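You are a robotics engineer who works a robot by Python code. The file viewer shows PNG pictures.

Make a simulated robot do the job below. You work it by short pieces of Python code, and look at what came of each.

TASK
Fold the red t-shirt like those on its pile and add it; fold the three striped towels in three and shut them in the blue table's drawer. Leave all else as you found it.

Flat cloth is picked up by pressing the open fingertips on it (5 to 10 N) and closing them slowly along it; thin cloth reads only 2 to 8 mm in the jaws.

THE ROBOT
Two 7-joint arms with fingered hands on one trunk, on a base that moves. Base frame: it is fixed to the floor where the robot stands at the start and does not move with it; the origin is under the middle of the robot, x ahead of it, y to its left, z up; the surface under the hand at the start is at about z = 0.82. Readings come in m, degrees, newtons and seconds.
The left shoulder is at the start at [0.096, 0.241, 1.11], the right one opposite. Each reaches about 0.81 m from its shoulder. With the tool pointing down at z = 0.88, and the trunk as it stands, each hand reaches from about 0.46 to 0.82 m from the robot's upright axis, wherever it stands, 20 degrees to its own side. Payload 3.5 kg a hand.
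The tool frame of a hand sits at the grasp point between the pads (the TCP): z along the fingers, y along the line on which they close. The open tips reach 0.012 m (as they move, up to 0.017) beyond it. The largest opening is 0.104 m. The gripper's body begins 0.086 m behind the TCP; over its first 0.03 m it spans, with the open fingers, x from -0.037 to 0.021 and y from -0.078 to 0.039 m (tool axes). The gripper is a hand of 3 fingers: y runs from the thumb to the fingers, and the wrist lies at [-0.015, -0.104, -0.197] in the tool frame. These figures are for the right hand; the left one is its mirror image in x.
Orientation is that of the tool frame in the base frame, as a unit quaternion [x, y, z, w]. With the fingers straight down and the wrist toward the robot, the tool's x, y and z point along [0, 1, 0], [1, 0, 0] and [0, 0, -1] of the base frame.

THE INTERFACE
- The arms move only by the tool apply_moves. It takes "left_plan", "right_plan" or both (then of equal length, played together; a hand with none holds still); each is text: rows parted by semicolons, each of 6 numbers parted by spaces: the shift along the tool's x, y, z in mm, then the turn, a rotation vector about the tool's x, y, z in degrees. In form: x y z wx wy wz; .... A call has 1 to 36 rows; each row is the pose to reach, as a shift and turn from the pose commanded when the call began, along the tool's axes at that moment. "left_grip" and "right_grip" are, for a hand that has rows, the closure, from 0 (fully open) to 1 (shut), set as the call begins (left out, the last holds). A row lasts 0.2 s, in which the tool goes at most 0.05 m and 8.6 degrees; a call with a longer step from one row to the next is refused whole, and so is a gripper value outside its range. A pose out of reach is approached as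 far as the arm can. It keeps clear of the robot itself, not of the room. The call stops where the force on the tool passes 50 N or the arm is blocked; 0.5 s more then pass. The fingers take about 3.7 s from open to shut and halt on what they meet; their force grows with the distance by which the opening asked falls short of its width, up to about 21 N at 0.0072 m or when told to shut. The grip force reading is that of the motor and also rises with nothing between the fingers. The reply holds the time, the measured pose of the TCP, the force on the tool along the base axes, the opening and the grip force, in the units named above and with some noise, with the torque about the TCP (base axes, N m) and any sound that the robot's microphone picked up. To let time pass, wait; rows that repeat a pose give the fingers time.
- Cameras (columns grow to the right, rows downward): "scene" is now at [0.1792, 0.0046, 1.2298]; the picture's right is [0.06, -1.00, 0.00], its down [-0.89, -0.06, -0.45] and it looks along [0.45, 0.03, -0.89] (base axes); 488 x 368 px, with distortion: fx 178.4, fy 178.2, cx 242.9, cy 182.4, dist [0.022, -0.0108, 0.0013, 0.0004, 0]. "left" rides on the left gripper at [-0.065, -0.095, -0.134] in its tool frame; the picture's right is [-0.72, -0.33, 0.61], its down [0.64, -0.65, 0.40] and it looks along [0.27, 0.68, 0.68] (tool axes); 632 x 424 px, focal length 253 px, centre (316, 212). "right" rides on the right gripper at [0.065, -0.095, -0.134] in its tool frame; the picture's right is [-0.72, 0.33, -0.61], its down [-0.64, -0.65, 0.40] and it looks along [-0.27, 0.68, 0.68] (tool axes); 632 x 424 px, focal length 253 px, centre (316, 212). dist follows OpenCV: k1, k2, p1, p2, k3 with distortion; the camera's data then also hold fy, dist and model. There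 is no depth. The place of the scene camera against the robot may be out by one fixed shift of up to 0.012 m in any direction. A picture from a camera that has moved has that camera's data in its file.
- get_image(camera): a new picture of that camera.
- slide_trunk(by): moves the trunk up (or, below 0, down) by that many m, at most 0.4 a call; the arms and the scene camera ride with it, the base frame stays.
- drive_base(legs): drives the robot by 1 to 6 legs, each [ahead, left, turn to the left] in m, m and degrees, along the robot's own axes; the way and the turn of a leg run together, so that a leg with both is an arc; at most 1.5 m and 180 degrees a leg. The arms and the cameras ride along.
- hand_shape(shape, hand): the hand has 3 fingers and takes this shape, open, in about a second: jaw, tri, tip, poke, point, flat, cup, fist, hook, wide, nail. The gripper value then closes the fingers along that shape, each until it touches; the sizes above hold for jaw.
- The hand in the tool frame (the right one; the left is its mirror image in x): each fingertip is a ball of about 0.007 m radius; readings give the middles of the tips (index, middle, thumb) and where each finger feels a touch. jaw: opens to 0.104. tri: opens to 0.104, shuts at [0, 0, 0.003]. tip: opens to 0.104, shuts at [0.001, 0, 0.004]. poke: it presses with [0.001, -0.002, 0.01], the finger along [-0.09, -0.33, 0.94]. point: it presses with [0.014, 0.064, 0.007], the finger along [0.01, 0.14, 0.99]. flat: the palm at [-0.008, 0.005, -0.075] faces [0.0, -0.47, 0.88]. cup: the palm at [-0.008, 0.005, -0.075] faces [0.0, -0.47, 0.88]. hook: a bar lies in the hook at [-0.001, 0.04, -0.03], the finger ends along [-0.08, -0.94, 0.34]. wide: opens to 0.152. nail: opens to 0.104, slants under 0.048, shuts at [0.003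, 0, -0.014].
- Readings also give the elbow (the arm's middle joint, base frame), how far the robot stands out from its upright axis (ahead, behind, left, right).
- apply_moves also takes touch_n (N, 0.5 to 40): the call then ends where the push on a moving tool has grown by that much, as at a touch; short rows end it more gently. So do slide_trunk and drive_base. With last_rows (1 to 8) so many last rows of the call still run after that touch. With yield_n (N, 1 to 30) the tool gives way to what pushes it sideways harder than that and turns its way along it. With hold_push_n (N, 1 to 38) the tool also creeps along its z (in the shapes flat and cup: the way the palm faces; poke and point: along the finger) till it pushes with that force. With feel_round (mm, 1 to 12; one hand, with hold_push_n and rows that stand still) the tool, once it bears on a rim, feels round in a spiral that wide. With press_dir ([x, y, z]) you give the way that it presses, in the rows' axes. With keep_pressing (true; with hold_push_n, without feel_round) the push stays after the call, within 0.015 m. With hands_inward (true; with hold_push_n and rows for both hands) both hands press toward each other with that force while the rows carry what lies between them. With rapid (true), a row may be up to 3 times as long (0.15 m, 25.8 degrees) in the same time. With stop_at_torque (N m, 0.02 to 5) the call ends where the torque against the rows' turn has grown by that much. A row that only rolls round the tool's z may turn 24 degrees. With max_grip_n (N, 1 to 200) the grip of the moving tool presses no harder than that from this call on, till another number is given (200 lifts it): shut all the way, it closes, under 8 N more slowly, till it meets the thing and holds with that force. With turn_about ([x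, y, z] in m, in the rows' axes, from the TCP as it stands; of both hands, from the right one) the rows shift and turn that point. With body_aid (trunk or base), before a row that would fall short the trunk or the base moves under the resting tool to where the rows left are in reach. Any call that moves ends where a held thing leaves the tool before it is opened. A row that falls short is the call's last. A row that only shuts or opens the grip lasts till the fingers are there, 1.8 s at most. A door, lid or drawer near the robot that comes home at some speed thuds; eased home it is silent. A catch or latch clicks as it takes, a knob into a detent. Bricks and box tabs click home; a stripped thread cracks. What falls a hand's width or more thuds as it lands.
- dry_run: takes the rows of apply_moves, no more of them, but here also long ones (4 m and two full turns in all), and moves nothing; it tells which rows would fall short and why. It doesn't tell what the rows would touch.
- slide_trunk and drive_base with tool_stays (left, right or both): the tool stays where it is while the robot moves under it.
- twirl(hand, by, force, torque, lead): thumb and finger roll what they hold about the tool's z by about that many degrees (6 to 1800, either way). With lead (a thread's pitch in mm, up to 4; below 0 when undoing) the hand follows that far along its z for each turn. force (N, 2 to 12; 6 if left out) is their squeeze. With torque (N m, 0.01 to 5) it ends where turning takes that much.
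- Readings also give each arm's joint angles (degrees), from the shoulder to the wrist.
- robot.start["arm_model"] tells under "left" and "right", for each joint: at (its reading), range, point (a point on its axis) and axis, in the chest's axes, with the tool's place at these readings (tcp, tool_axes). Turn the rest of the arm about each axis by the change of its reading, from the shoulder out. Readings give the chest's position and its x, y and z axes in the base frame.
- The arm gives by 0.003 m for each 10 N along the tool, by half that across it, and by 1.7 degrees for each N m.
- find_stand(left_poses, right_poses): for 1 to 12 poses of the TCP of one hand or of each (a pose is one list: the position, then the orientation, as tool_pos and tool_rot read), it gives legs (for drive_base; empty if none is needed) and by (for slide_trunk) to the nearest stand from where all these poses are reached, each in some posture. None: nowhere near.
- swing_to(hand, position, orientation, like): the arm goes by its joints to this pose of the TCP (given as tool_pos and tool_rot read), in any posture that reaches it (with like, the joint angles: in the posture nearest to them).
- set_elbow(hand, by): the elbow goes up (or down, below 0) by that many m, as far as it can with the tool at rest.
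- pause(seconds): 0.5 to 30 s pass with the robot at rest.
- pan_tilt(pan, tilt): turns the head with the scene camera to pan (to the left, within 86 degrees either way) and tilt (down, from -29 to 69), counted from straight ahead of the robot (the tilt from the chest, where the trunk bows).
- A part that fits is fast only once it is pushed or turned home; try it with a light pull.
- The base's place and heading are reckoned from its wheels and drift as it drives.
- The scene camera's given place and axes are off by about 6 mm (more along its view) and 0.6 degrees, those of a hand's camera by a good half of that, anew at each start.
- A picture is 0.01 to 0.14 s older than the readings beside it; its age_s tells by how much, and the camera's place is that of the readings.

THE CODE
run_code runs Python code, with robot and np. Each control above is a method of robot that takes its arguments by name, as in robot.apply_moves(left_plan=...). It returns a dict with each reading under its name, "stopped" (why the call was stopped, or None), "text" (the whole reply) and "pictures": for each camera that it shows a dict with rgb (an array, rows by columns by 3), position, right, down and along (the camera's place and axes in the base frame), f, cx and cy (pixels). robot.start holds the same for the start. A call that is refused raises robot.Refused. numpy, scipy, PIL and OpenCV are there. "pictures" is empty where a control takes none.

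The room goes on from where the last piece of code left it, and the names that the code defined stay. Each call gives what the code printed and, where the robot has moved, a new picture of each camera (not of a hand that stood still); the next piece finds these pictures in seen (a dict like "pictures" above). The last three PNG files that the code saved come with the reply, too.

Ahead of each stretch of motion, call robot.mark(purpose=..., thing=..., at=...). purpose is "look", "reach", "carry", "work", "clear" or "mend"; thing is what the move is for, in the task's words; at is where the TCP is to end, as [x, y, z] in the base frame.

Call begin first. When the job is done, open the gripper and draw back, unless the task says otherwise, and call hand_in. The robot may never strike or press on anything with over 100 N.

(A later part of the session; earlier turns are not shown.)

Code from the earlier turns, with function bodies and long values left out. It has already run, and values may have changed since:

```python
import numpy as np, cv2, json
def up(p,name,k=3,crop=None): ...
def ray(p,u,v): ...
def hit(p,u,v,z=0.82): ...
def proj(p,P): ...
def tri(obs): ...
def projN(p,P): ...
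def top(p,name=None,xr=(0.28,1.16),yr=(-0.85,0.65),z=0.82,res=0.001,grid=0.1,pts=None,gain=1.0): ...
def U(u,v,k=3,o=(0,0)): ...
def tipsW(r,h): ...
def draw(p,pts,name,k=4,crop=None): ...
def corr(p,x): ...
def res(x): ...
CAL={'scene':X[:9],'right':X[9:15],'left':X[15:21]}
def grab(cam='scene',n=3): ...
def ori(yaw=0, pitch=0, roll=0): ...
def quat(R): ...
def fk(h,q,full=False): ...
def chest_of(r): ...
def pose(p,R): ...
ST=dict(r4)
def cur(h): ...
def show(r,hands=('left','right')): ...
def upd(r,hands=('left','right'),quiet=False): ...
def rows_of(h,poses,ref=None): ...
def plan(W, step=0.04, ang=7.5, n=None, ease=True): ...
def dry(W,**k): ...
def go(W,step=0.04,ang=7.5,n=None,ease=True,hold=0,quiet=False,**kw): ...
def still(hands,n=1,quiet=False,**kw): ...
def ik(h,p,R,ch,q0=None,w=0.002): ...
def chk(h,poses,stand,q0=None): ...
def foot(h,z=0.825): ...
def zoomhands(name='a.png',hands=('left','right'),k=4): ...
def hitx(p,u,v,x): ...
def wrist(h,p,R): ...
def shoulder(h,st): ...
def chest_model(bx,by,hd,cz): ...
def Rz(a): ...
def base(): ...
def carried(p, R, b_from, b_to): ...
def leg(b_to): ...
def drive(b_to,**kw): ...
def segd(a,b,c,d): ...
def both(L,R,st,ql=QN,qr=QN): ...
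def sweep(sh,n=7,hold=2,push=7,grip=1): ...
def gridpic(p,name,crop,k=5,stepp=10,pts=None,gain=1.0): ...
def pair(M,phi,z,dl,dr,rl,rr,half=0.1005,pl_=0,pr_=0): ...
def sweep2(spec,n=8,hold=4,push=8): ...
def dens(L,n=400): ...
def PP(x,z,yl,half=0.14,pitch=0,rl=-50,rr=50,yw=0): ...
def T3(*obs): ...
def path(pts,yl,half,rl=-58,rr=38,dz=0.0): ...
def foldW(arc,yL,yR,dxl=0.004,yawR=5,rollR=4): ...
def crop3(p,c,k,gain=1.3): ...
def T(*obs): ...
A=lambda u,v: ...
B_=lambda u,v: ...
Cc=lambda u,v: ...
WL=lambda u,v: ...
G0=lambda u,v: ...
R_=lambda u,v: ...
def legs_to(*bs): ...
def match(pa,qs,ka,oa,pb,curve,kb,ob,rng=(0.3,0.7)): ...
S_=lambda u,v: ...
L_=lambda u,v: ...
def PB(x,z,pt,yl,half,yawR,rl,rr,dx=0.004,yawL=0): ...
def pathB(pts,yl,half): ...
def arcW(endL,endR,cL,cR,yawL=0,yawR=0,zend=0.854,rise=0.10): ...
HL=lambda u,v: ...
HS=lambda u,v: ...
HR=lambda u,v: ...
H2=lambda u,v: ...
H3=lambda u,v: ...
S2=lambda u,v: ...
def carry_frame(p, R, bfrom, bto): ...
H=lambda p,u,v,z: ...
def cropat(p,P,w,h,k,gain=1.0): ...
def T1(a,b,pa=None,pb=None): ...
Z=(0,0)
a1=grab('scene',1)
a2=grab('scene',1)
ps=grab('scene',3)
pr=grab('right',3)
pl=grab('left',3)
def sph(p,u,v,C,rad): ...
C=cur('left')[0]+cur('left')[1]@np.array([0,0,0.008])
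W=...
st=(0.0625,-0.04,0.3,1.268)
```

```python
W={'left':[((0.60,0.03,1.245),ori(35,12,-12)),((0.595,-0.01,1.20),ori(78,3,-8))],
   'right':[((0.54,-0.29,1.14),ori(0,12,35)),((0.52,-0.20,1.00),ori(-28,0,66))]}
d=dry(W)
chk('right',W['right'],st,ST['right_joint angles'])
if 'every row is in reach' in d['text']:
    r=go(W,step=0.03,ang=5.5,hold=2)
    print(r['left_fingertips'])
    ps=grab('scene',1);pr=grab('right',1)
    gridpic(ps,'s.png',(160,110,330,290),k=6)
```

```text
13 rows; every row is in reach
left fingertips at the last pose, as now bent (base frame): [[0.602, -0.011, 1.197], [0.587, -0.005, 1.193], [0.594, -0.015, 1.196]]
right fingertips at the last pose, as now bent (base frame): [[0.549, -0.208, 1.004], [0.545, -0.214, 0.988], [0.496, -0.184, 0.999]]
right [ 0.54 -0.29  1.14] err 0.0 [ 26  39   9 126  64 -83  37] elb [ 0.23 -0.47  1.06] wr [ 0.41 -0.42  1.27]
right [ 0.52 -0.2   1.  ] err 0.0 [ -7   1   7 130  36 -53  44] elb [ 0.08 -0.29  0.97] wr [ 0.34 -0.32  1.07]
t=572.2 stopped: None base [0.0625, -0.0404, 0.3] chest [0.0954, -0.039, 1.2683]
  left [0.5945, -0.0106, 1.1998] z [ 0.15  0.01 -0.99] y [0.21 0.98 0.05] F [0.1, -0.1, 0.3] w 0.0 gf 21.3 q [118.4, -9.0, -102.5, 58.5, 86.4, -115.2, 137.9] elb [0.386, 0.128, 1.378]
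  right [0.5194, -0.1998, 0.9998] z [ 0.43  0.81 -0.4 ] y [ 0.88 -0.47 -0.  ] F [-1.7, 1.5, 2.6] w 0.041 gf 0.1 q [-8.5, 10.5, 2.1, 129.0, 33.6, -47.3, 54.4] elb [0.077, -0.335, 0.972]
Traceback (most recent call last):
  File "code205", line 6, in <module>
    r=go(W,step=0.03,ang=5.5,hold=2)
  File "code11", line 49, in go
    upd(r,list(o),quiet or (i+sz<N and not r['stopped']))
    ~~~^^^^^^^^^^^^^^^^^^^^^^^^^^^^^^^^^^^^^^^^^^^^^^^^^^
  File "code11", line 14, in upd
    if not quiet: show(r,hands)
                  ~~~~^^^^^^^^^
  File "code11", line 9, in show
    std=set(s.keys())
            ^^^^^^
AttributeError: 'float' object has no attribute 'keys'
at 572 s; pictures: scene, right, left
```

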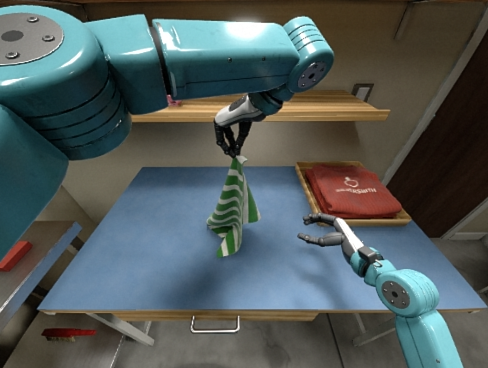

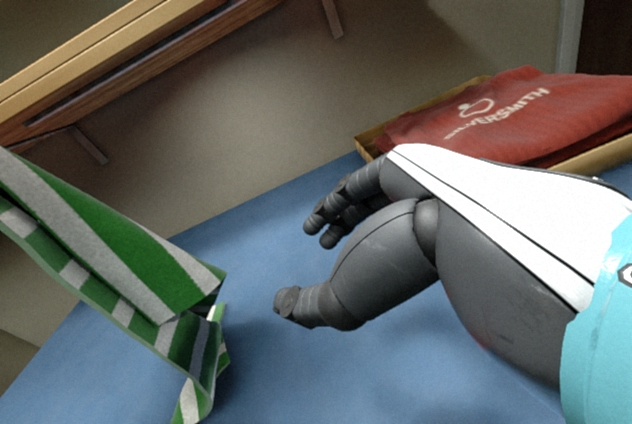

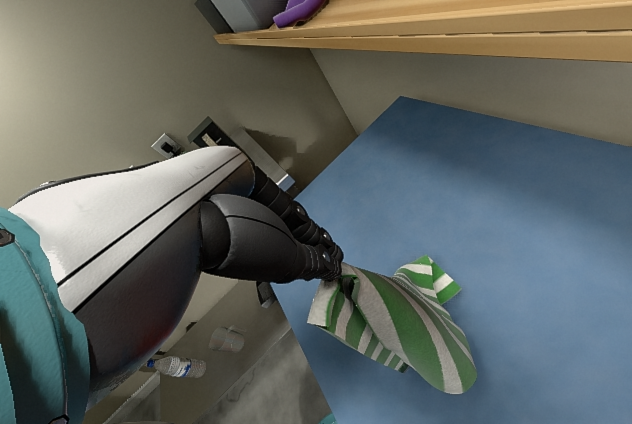

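```python
s=robot.start
ps=grab('scene',2);pr=grab('right',2);pl=grab('left',2)
print(ST['left_fingertips'])
gridpic(ps,'s.png',(190,140,290,270),k=8);gridpic(pr,'r.png',(0,130,300,424),k=4,stepp=20);gridpic(pl,'l.png',(290,230,500,410),k=5)
```

```text
Traceback (most recent call last):
  File "code206", line 2, in <module>
    ps=grab('scene',2);pr=grab('right',2);pl=grab('left',2)
  File "code8", line 37, in grab
    return C(p,cam)
TypeError: 'numpy.ndarray' object is not callable
at 573 s; pictures: none, as the robot has not moved
```

```python
import linecache
def C(p,cam='scene'): return corr(p,CAL[cam])
print(CAL)
ps=grab('scene',2);pr=grab('right',2);pl=grab('left',2)
print(ST['left_fingertips'])
gridpic(ps,'s.png',(190,140,290,270),k=8);gridpic(pr,'r.png',(0,130,300,424),k=4,stepp=20);gridpic(pl,'l.png',(290,230,500,410),k=5)
```

```text
{'scene': array([-0.0003, -0.0006,  0.0024, -0.0013, -0.001 ,  0.0059,  0.0058,
        0.0062, -0.0029]), 'right': array([ 0.0008, -0.0025,  0.0051, -0.0079,  0.0022,  0.0032]), 'left': array([-0.0026, -0.0012,  0.0023, -0.0059,  0.0011,  0.0017])}
[[-0.006, 0.0006, 0.0046], [0.0104, 0.0016, 0.0052], [0.0012, -0.0034, 0.0036]]
at 573 s; pictures: s.png, r.png, l.png
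```

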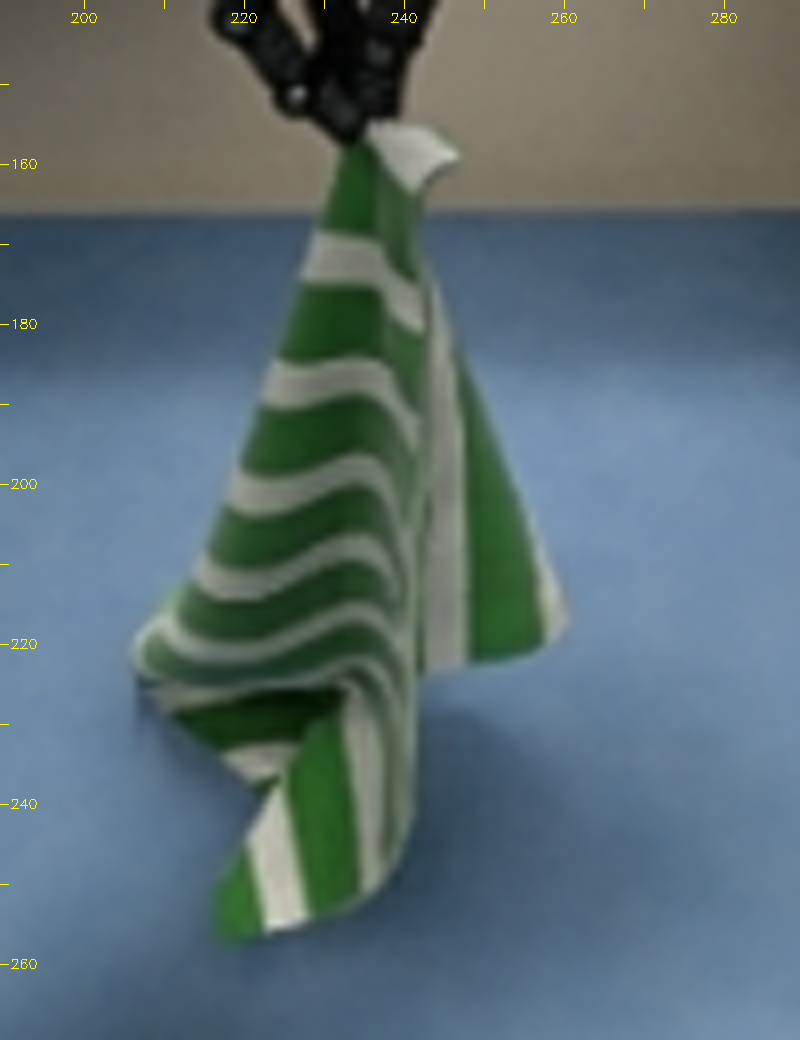

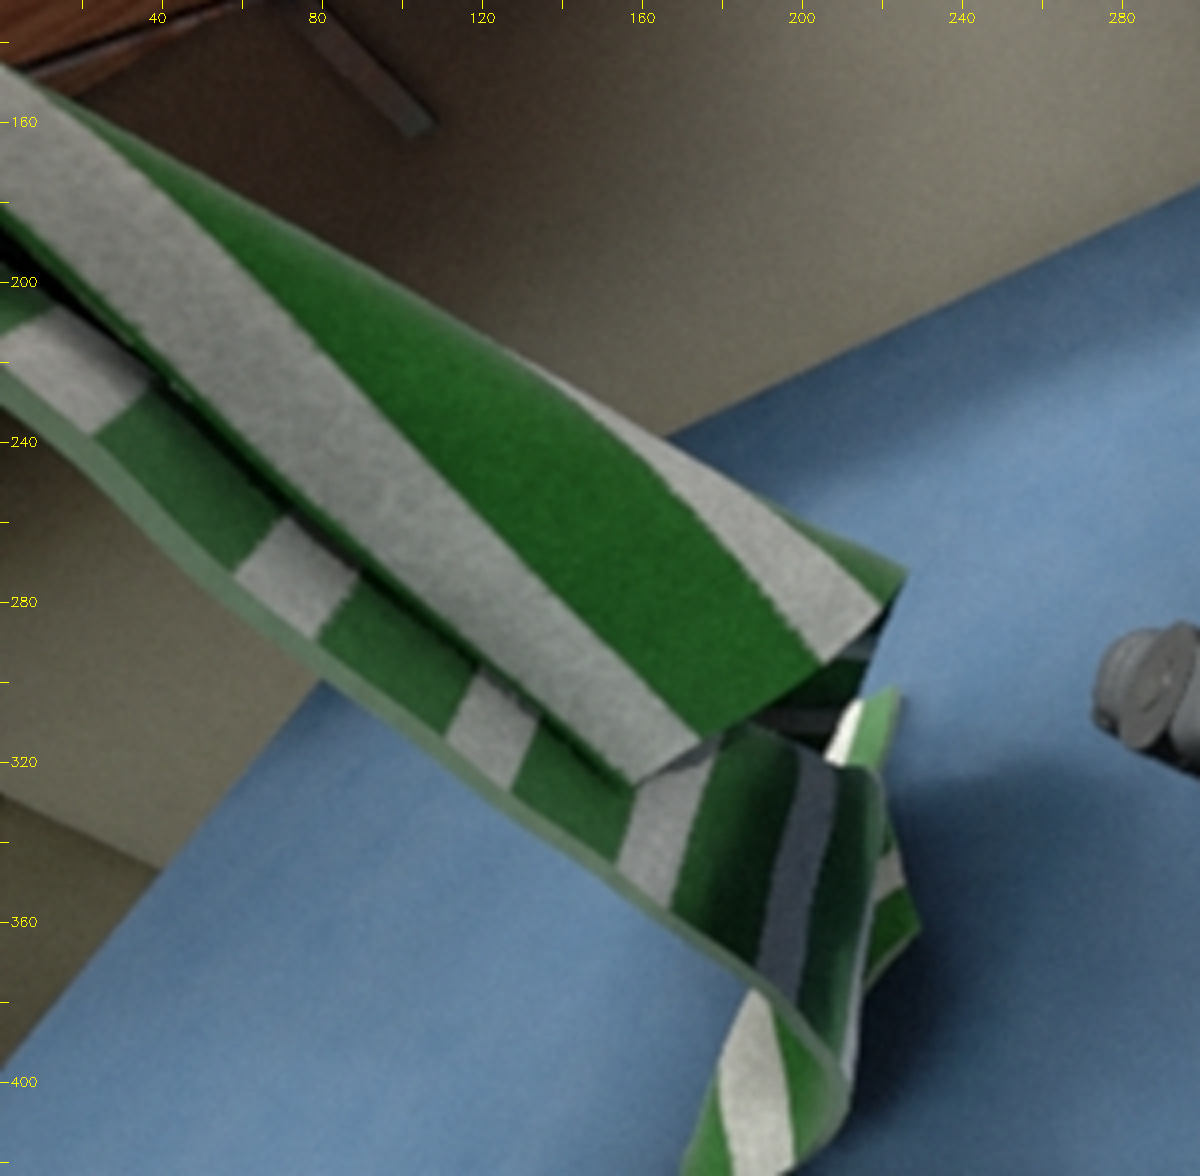

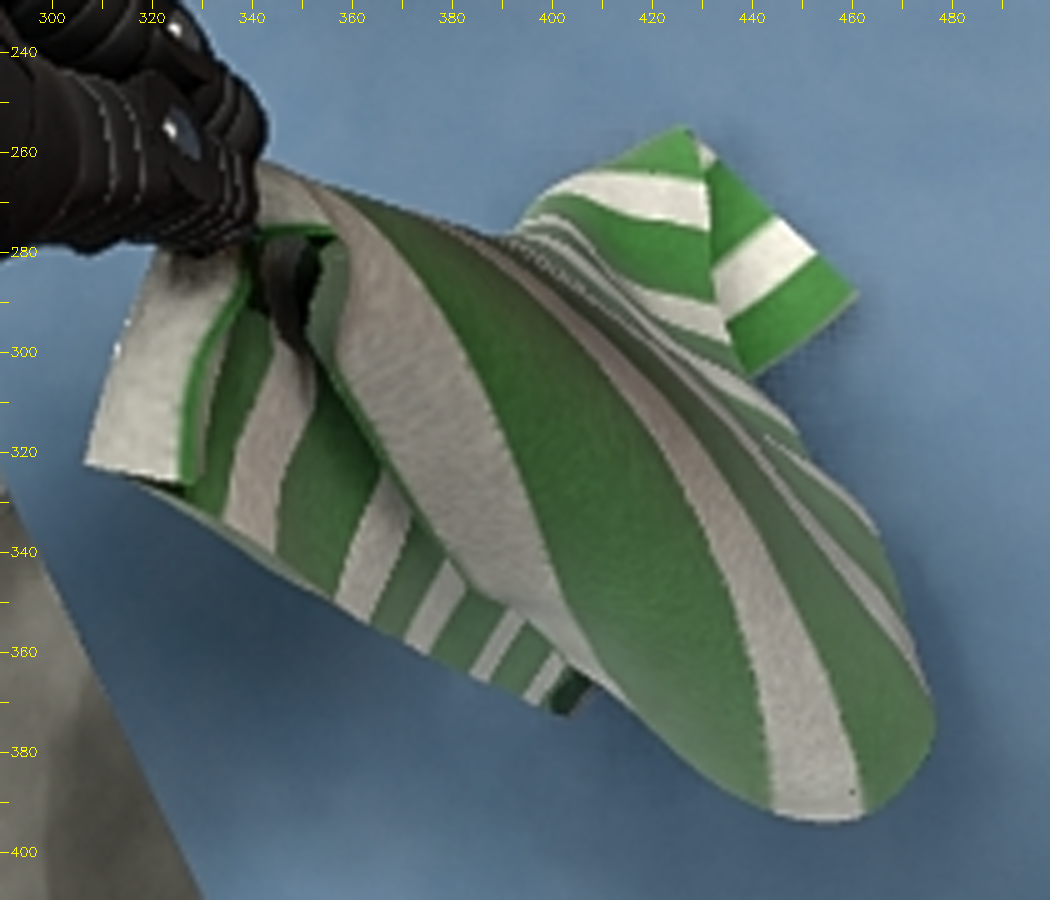

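```python
print('corner',T((pr,158,326,1,Z),(ps,242,223.5,1,Z)))
print('w1',T((pr,174,314.5,1,Z),(ps,248,222,1,Z)),T((pr,174,314.5,1,Z),(pl,414,370,1,Z)))
print('w2a',T((pr,205,295,1,Z),(ps,257.5,220,1,Z),(pl,444.5,391,1,Z)))
print('w2b',T((pr,220,281,1,Z),(ps,260.5,216.5,1,Z),(pl,462,392,1,Z)))
print('long edge',T((pr,22,238,1,Z),(pl,363,354,1,Z)),T((pr,78,289,1,Z),(pl,375,360,1,Z)),T((pr,127,327,1,Z),(pl,387,366,1,Z)),T((pr,167,356,1,Z),(pl,398,371,1,Z)))
print('short edge');_=match(pr,[(0,182),(40,218),(80,255),(120,292),(150,319)],1,Z,pl,[(356,300),(366,322),(378,340),(386,348),(400,357),(412,368)],1,Z,rng=(0.1,0.5))
print('far corners',np.round(hit(pl,461,288,0.823),3),np.round(hit(ps,218,256,0.823),3))
```

```text
corner (array([ 0.561, -0.026,  0.964]), np.float64(0.6))
w1 (array([ 0.565, -0.045,  0.966]), np.float64(0.6)) (array([ 0.563, -0.044,  0.966]), np.float64(1.4))
w2a (array([ 0.575, -0.076,  0.963]), np.float64(0.6))
w2b (array([ 0.59 , -0.087,  0.961]), np.float64(0.9))
long edge (array([ 0.553, -0.032,  1.09 ]), np.float64(0.2)) (array([ 0.547, -0.028,  1.041]), np.float64(0.3)) (array([ 0.544, -0.027,  0.991]), np.float64(0.4)) (array([ 0.541, -0.027,  0.941]), np.float64(0.1))
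short edge
   (0, 182) [ 0.579 -0.029  1.125] 0.3
   (40, 218) [ 0.572 -0.032  1.094] 0.3
   (80, 255) [ 0.567 -0.032  1.057] 0.3
   (120, 292) [ 0.564 -0.029  1.013] 0.2
   (150, 319) [ 0.561 -0.027  0.975] 0.1
far corners [0.7   0.026 0.823] [0.53  0.058 0.823]
at 573 s; pictures: none, as the robot has not moved
```

```python
RG=ori(18,112,0)
W={'left':[((0.595,0.0,1.245),ori(78,4,-11)),((0.595,0.015,1.29),ori(78,5,-15))],
   'right':[((0.51,-0.15,1.03),ori(-5,55,35)),((0.505,-0.065,1.07),RG)]}
d=dry(W)
st=(0.0625,-0.04,0.3,1.268)
chk('left',W['left'],st,ST['left_joint angles']);q=chk('right',W['right']+[((0.57,-0.035,1.072),RG),((0.57,-0.10,1.12),ori(10,70,35)),((0.60,-0.15,1.22),ori(0,20,55))],st,ST['right_joint angles'])
o=plan(W,0.04,7.5,None,True)
print(np.round([p+R@np.array([-0.015,-0.104,-0.197]) for p,R in o['right']],3)[::2])
```

```text
17 rows; every row is in reach
left fingertips at the last pose, as now bent (base frame): [[0.603, 0.015, 1.288], [0.588, 0.019, 1.283], [0.595, 0.012, 1.286]]
right fingertips at the last pose, as now bent (base frame): [[0.497, -0.062, 1.098], [0.502, -0.078, 1.098], [0.518, -0.061, 1.044]]
left [0.595 0.    1.245] err 0.0 [ 128   -8 -108   60   93 -113  137] elb [0.37 0.13 1.42] wr [ 0.52 -0.1   1.43]
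left [0.595 0.015 1.29 ] err 0.0 [ 134   -5 -108   63   93 -113  136] elb [0.36 0.15 1.44] wr [ 0.51 -0.09  1.47]
right [ 0.51 -0.15  1.03] err 0.0 [-12  17 -15 128   6 -10  25] elb [ 0.06 -0.36  0.98] wr [ 0.31 -0.26  1.03]
right [ 0.505 -0.065  1.07 ] err 0.0 [  2  -7 -22  83  -5  67  -5] elb [ 0.12 -0.23  0.97] wr [ 0.37 -0.12  0.9 ]
right [ 0.57  -0.035  1.072] err 0.0 [ 15 -12 -20  66  -5  70  -6] elb [ 0.19 -0.21  0.98] wr [ 0.44 -0.09  0.9 ]
right [ 0.57 -0.1   1.12] err 0.0 [ 16  29 -28 117  23   1  22] elb [ 0.2  -0.41  1.  ] wr [ 0.42 -0.25  1.07]
right [ 0.6  -0.15  1.22] err 0.0 [ 48  40 -23 118  60 -54  57] elb [ 0.3  -0.46  1.11] wr [ 0.47 -0.32  1.28]
[[ 0.337 -0.311  1.064]
 [ 0.327 -0.297  1.057]
 [ 0.32  -0.282  1.048]
 [ 0.316 -0.269  1.039]
 [ 0.314 -0.255  1.027]
 [ 0.313 -0.223  0.987]
 [ 0.324 -0.188  0.95 ]
 [ 0.349 -0.151  0.918]
 [ 0.373 -0.124  0.9  ]]
at 573 s; pictures: scene
```

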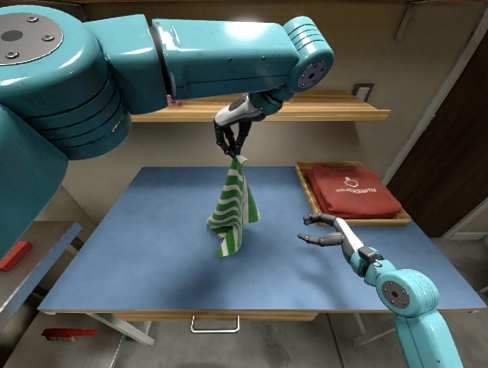

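```python
robot.mark(purpose='reach',thing='green striped towel',at=[0.565,-0.03,1.072])
W['right'][1]=((0.495,-0.068,1.07),RG)
r=go(W,step=0.035,ang=7,hold=1,right_grip=0.58)
print(r['left_fingertips'])
a1=grab('scene',1);ps=grab('scene',1);pr=grab('right',1);pl=grab('left',1)
gridpic(ps,'s.png',(180,110,300,270),k=7)
up(pr,'r.png',2)
```

```text
t=577.7 stopped: None base [0.0625, -0.0404, 0.3] chest [0.0955, -0.0389, 1.2687]
  left [0.5961, 0.0147, 1.2903] z [ 0.26  0.03 -0.96] y [0.21 0.97 0.09] F [0.1, -0.5, -0.3] w 0.0 gf 21.7 q [129.6, -5.3, -103.4, 60.9, 88.4, -115.9, 134.6] elb [0.362, 0.147, 1.432]
  right [0.4954, -0.0678, 1.0697] z [0.88 0.29 0.37] y [-0.36 -0.12  0.93] F [-2.6, 4.7, 2.7] w 0.041 gf 0.1 q [1.0, -2.6, -26.5, 84.3, 1.0, 67.3, -9.7] elb [0.122, -0.253, 0.965]
   ["left joints allow a turn about the tool's z of: [210.0, -20.0]", "right joints allow a turn about the tool's z of: [0.0, -190.0]", 'stops so far: 1']
[[-0.006, 0.0006, 0.0046], [0.0104, 0.0016, 0.0052], [0.0012, -0.0034, 0.0036]]
at 579 s; pictures: scene, right, left, s.png, r.png
```

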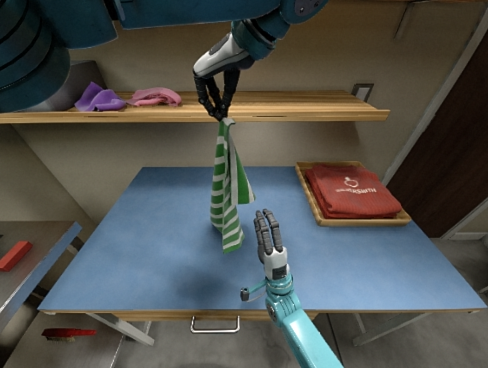

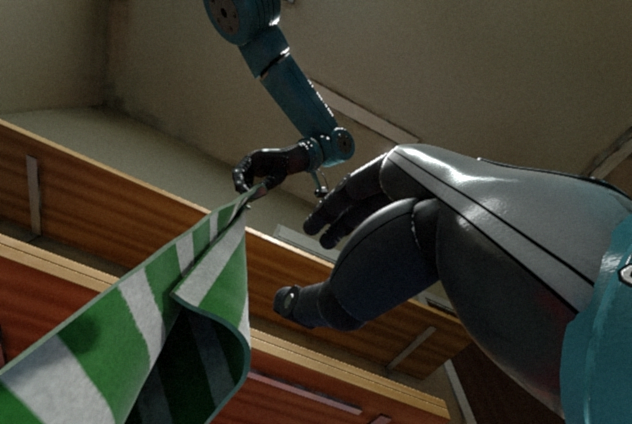

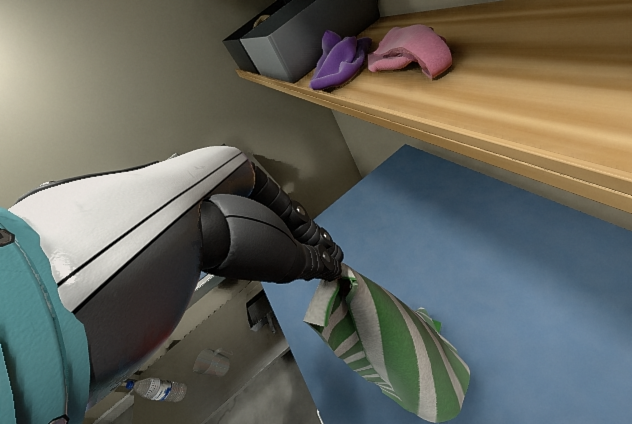

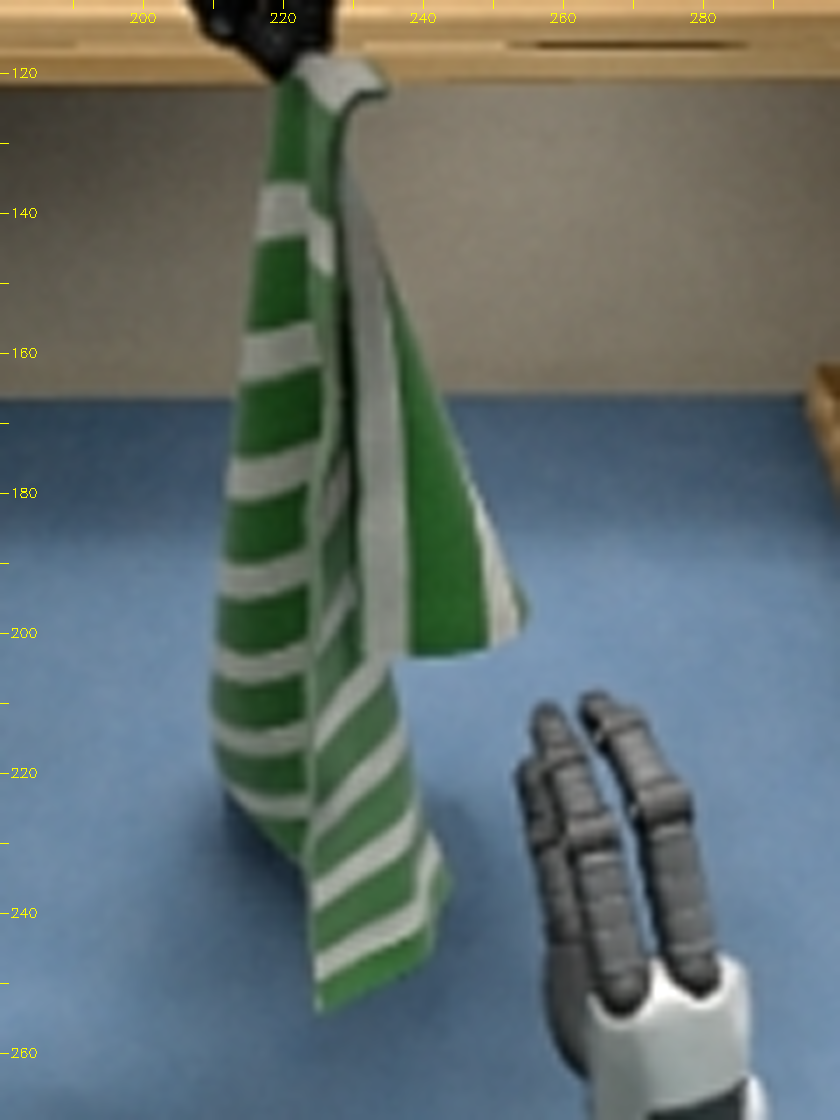

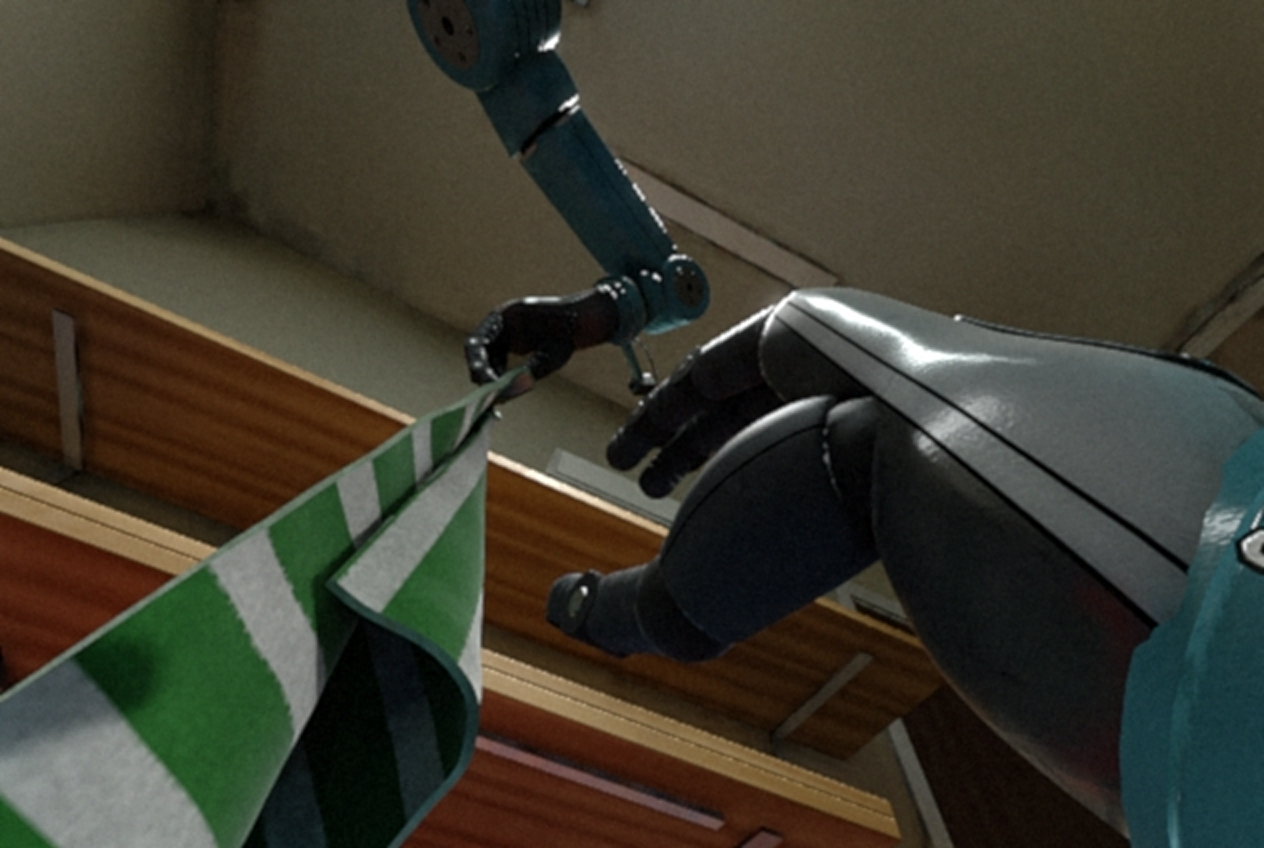

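```python
ps=grab('scene',2);pr=grab('right',2)
print('corner',T((pr,331,584,2,Z),(ps,231,204,1,Z)))
print('w1',T((pr,380,614,2,Z),(ps,237.8,203.3,1,Z)))
print('w2a',T((pr,458,662,2,Z),(ps,249.3,202,1,Z)))
print('long edge',T((pr,207,562,2,Z),(ps,224.5,215,1,Z)),T((pr,335,477,2,Z),(ps,225,199,1,Z)),T((pr,72,657,2,Z),(ps,224,224,1,Z)))
gridpic(ps,'s.png',(205,165,275,260),k=10);gridpic(pr,'r.png',(0,200,330,424),k=4,stepp=20,gain=1.3)
```

```text
corner (array([0.555, 0.007, 1.057]), np.float64(6.0))
w1 (array([ 0.559, -0.011,  1.056]), np.float64(5.6))
w2a (array([ 0.566, -0.043,  1.055]), np.float64(5.6))
long edge (array([0.533, 0.028, 1.034]), np.float64(14.4)) (array([0.541, 0.024, 1.089]), np.float64(10.0)) (array([0.529, 0.03 , 1.001]), np.float64(17.8))
at 581 s; pictures: s.png, r.png
```

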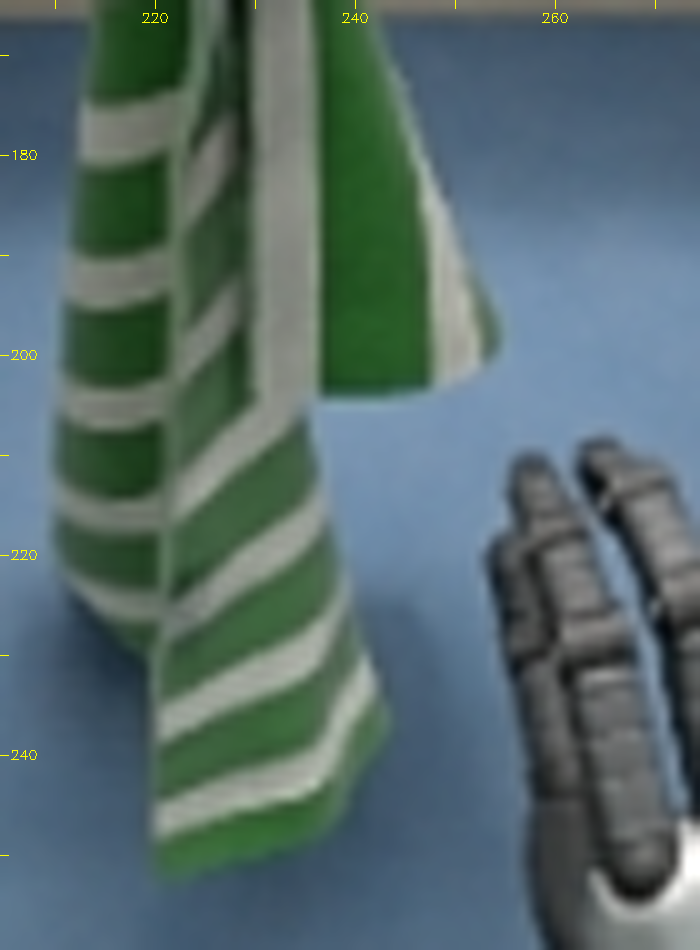

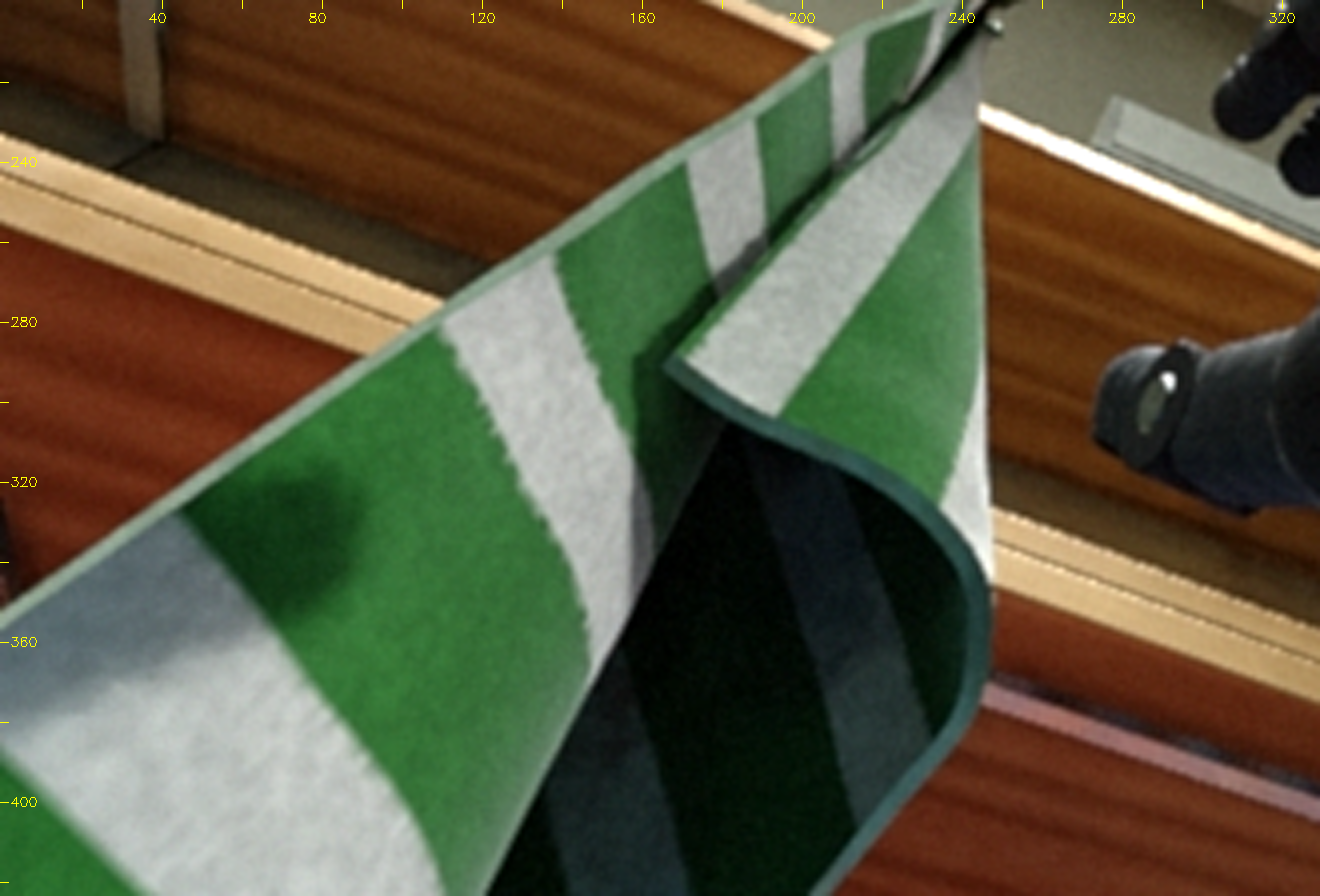

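```python
RG=ori(18,117,0)
r=go({'right':[((0.53,-0.033,1.071),RG),((0.561,-0.018,1.073),RG)]},step=0.015,right_grip=0.5)
print(tipsW(ST,'right'))
ps=grab('scene',1);pr=grab('right',1)
gridpic(ps,'s.png',(205,165,275,260),k=10);gridpic(pr,'r.png',(150,150,450,400),k=4,stepp=20,gain=1.5)
```

```text
t=582.5 stopped: None base [0.0625, -0.0405, 0.3] chest [0.0954, -0.0389, 1.2689]
  right [0.5609, -0.0176, 1.0731] z [0.85 0.28 0.45] y [-0.43 -0.14  0.89] F [-3.2, 5.5, 2.9] w 0.0518 gf 0.2 q [25.8, -4.1, -45.0, 55.6, 21.9, 81.8, -21.9] elb [0.242, -0.237, 0.995]
   ["right joints allow a turn about the tool's z of: [10.0, -290.0]", 'stops so far: 1']
[[ 0.5483 -0.0154  1.1046]
 [ 0.5537 -0.0311  1.105 ]
 [ 0.5786 -0.0128  1.0438]]
at 583 s; pictures: scene, right, s.png, r.png
```

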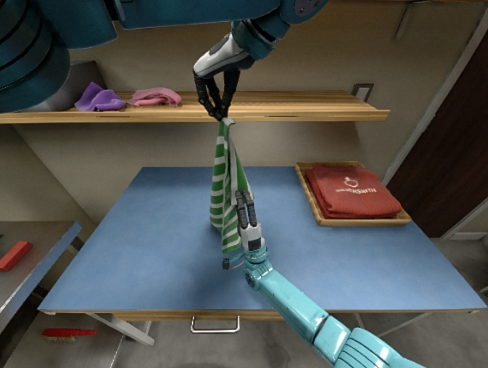

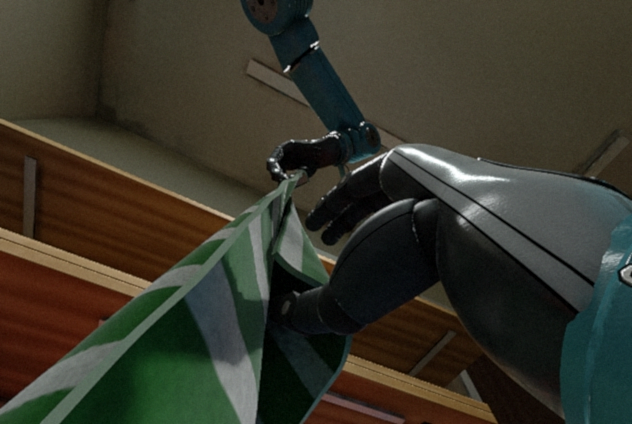

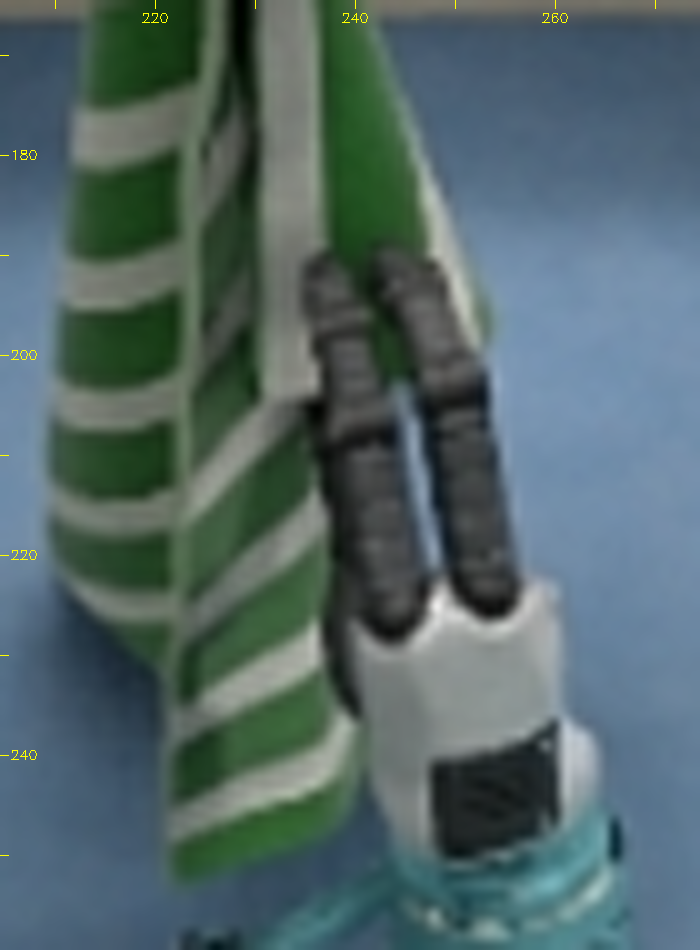

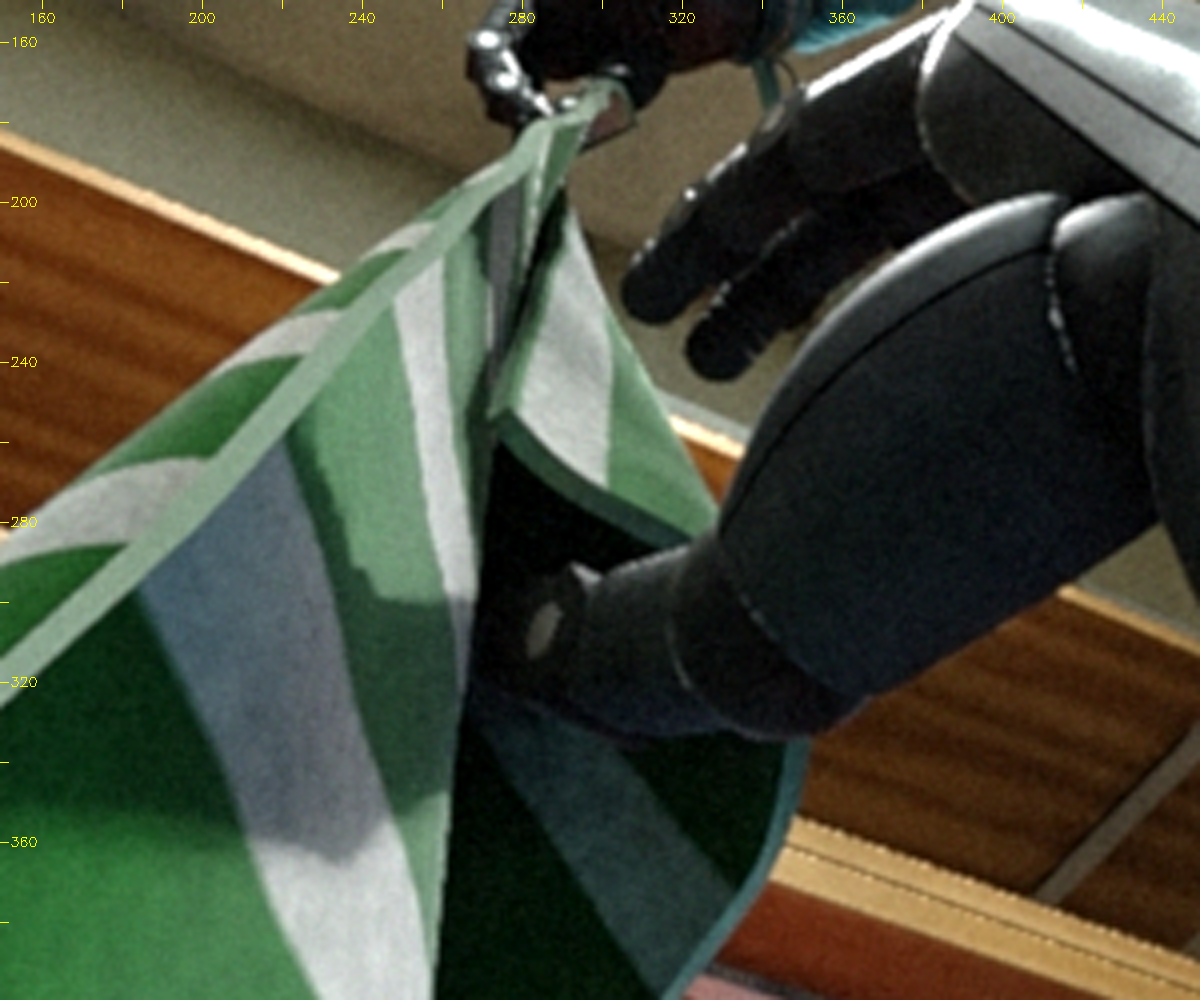

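```python
print('corner',T((pr,273,254,1,Z),(ps,230.3,204,1,Z)),'w1',T((pr,301,272,1,Z),(ps,237,204,1,Z)))
r=go({'right':[((0.563,-0.016,1.080),RG)]},n=3,ease=False,hold=7,right_grip=1)
print(r['right_fingertips'],r['left_fingertips'])
ps=grab('scene',1);pr=grab('right',1)
gridpic(pr,'r.png',(150,150,450,400),k=4,stepp=20,gain=1.5)
```

```text
corner (array([0.554, 0.006, 1.06 ]), np.float64(2.0)) w1 (array([ 0.557, -0.013,  1.057]), np.float64(0.9))
t=585.5 stopped: None base [0.0625, -0.0405, 0.3] chest [0.0953, -0.0389, 1.2689]
  right [0.563, -0.0167, 1.08] z [0.85 0.28 0.45] y [-0.43 -0.14  0.89] F [-2.7, 5.6, 2.0] w 0.0 gf 20.5 q [27.7, -2.4, -49.6, 56.9, 27.5, 81.8, -24.6] elb [0.251, -0.244, 0.998]
   ['left_mean force: [0.1, -0.22, -0.4]', 'right_mean force: [-2.87, 5.65, 1.78]', "right joints allow a turn about the tool's z of: [20.0, -290.0]", 'stops so far: 1']
[[0.0097, 0.0032, 0.0035], [-0.012, 0.0007, 0.0043], [0.0008, -0.0066, 0.0046]] [[-0.006, 0.0006, 0.0046], [0.0095, -0.0007, 0.0039], [0.0021, -0.0031, 0.0035]]
at 587 s; pictures: scene, right, r.png
```

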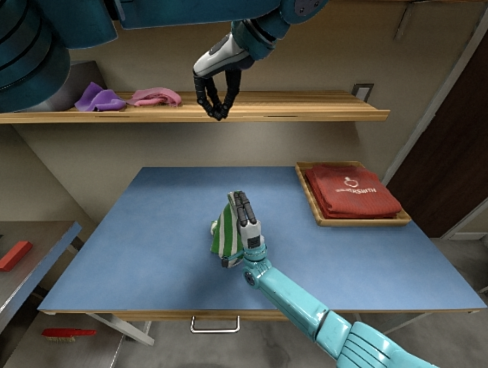

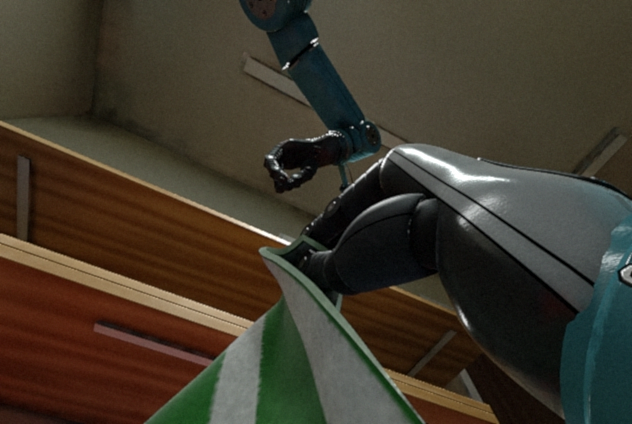

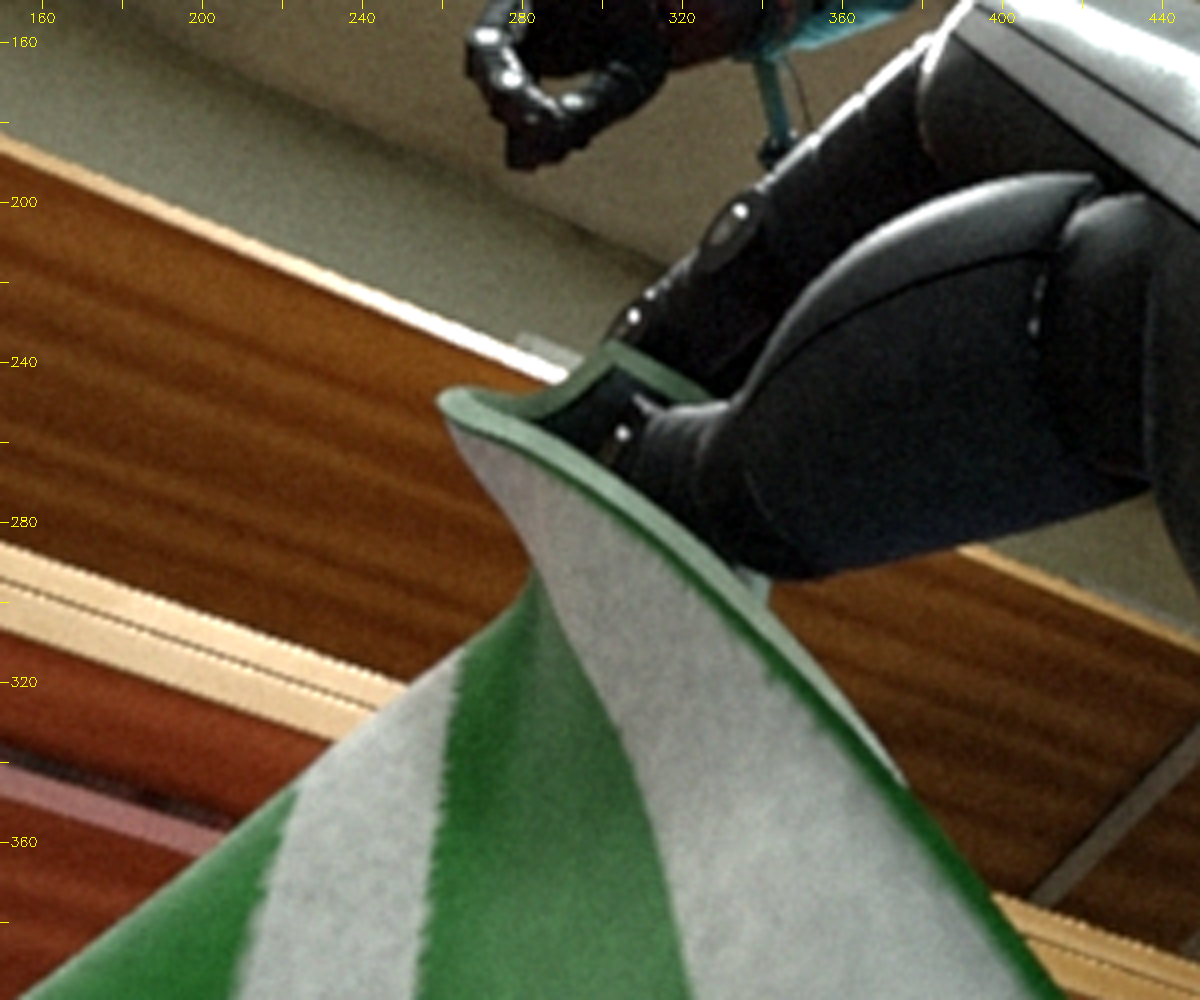

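```python
robot.mark(purpose='mend',thing='green striped towel',at=[0.60,-0.10,1.28])
W={'left':[((0.575,0.15,1.23),ori(50,3,-35)),((0.53,0.20,1.08),ori(28,0,-66))],
   'right':[((0.58,-0.07,1.16),ori(10,62,30)),((0.60,-0.10,1.285),ori(0,5,45))]}
d=dry(W)
chk('left',W['left'],st,ST['left_joint angles']);q=chk('right',W['right'],st,ST['right_joint angles'])
if 'every row is in reach' in d['text']:
    r=go(W,step=0.025,ang=6,hold=1,left_grip=0.58)
    print(r['right_fingertips'])
    a1=grab('scene',1);ps=grab('scene',1);pr=grab('right',1);pl=grab('left',1)
    gridpic(ps,'s.png',(190,110,320,270),k=7)
```

```text
17 rows; right hand would fall short: row 13, 14, 15, 16, 17 (row 13: joint 3, 5 at its end (1 is at the shoulder); short by 0.009 m and 4.0 degrees; another posture of the arm reaches the last pose; with body_aid the robot looks for a place from which the rows are in reach)
left fingertips at the last pose, as now bent (base frame): [[0.537, 0.197, 1.085], [0.532, 0.202, 1.069], [0.527, 0.196, 1.078]]
right fingertips at the last pose, as now bent (base frame): [[0.603, -0.093, 1.287], [0.602, -0.103, 1.276], [0.593, -0.097, 1.282]]
left [0.575 0.15  1.23 ] err 0.0 [ 128   48 -103  126   62  -87  139] elb [0.31 0.41 1.38] wr [0.41 0.14 1.38]
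left [0.53 0.2  1.08] err 0.1 [  83   85 -105  133  -16  -27  170] elb [0.16 0.5  1.25] wr [0.35 0.32 1.15]
right [ 0.58 -0.07  1.16] err 0.0 [ 18   9 -20 125  26 -30   7] elb [ 0.21 -0.32  0.98] wr [ 0.41 -0.21  1.14]
right [ 0.6   -0.1    1.285] err 0.0 [  67    6  -11  107   43 -103   56] elb [ 0.4  -0.31  1.14] wr [ 0.48 -0.25  1.4 ]
at 587 s; pictures: scene
```

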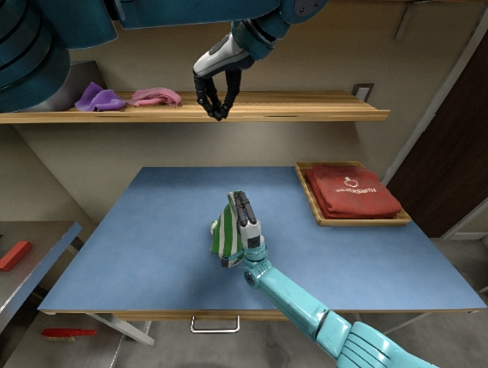

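```python
def dq(W,**k):
    o=plan(W,k.get('step',0.04),k.get('ang',7.5),None,True)
    d=robot.dry_run(**{h+'_plan':rows_of(h,o[h]) for h in o});return d['text'].split('\n')[0]
for mid in [((0.58,-0.07,1.16),ori(18,62,10)),((0.58,-0.07,1.13),ori(20,62,35)),((0.58,-0.10,1.12),ori(5,62,45)),((0.58,-0.07,1.18),ori(25,62,0)),((0.58,-0.07,1.18),ori(0,62,10)),((0.58,-0.07,1.2),ori(20,70,45))]:
    print(dq({'right':[mid,((0.60,-0.10,1.285),ori(0,10,45))]}))
for e in [((0.53,0.20,1.08),ori(28,0,-66)),((0.54,0.20,1.08),ori(10,20,-45)),((0.54,0.2,1.1),ori(0,30,-30))]:
    print(dq({'left':[((0.575,0.15,1.23),ori(40,10,-25)),e]}))
```

```text
right hand would fall short: row 11, 12, 13, 14, 15, 16, 17 (row 11: joint 5 at its end (1 is at the shoulder); short by 0.014 m and 7.0 degrees; another posture of the arm reaches the last pose; with body_aid the robot looks for a place from which the rows are in reach)
every row is in reach
every row is in reach
right hand would fall short: row 10, 11, 12, 13, 14, 15, 16, 17 (row 10: joint 5 at its end (1 is at the shoulder); short by 0.012 m and 6.0 degrees; another posture of the arm reaches the last pose; with body_aid the robot looks for a place from which the rows are in reach)
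right hand would fall short: row 11, 12, 13, 14, 15, 16, 17 (row 11: joint 5 at its end (1 is at the shoulder); short by 0.014 m and 7.0 degrees; another posture of the arm reaches the last pose; with body_aid the robot looks for a place from which the rows are in reach)
every row is in reach
every row is in reach
every row is in reach
every row is in reach
at 592 s; pictures: scene
```

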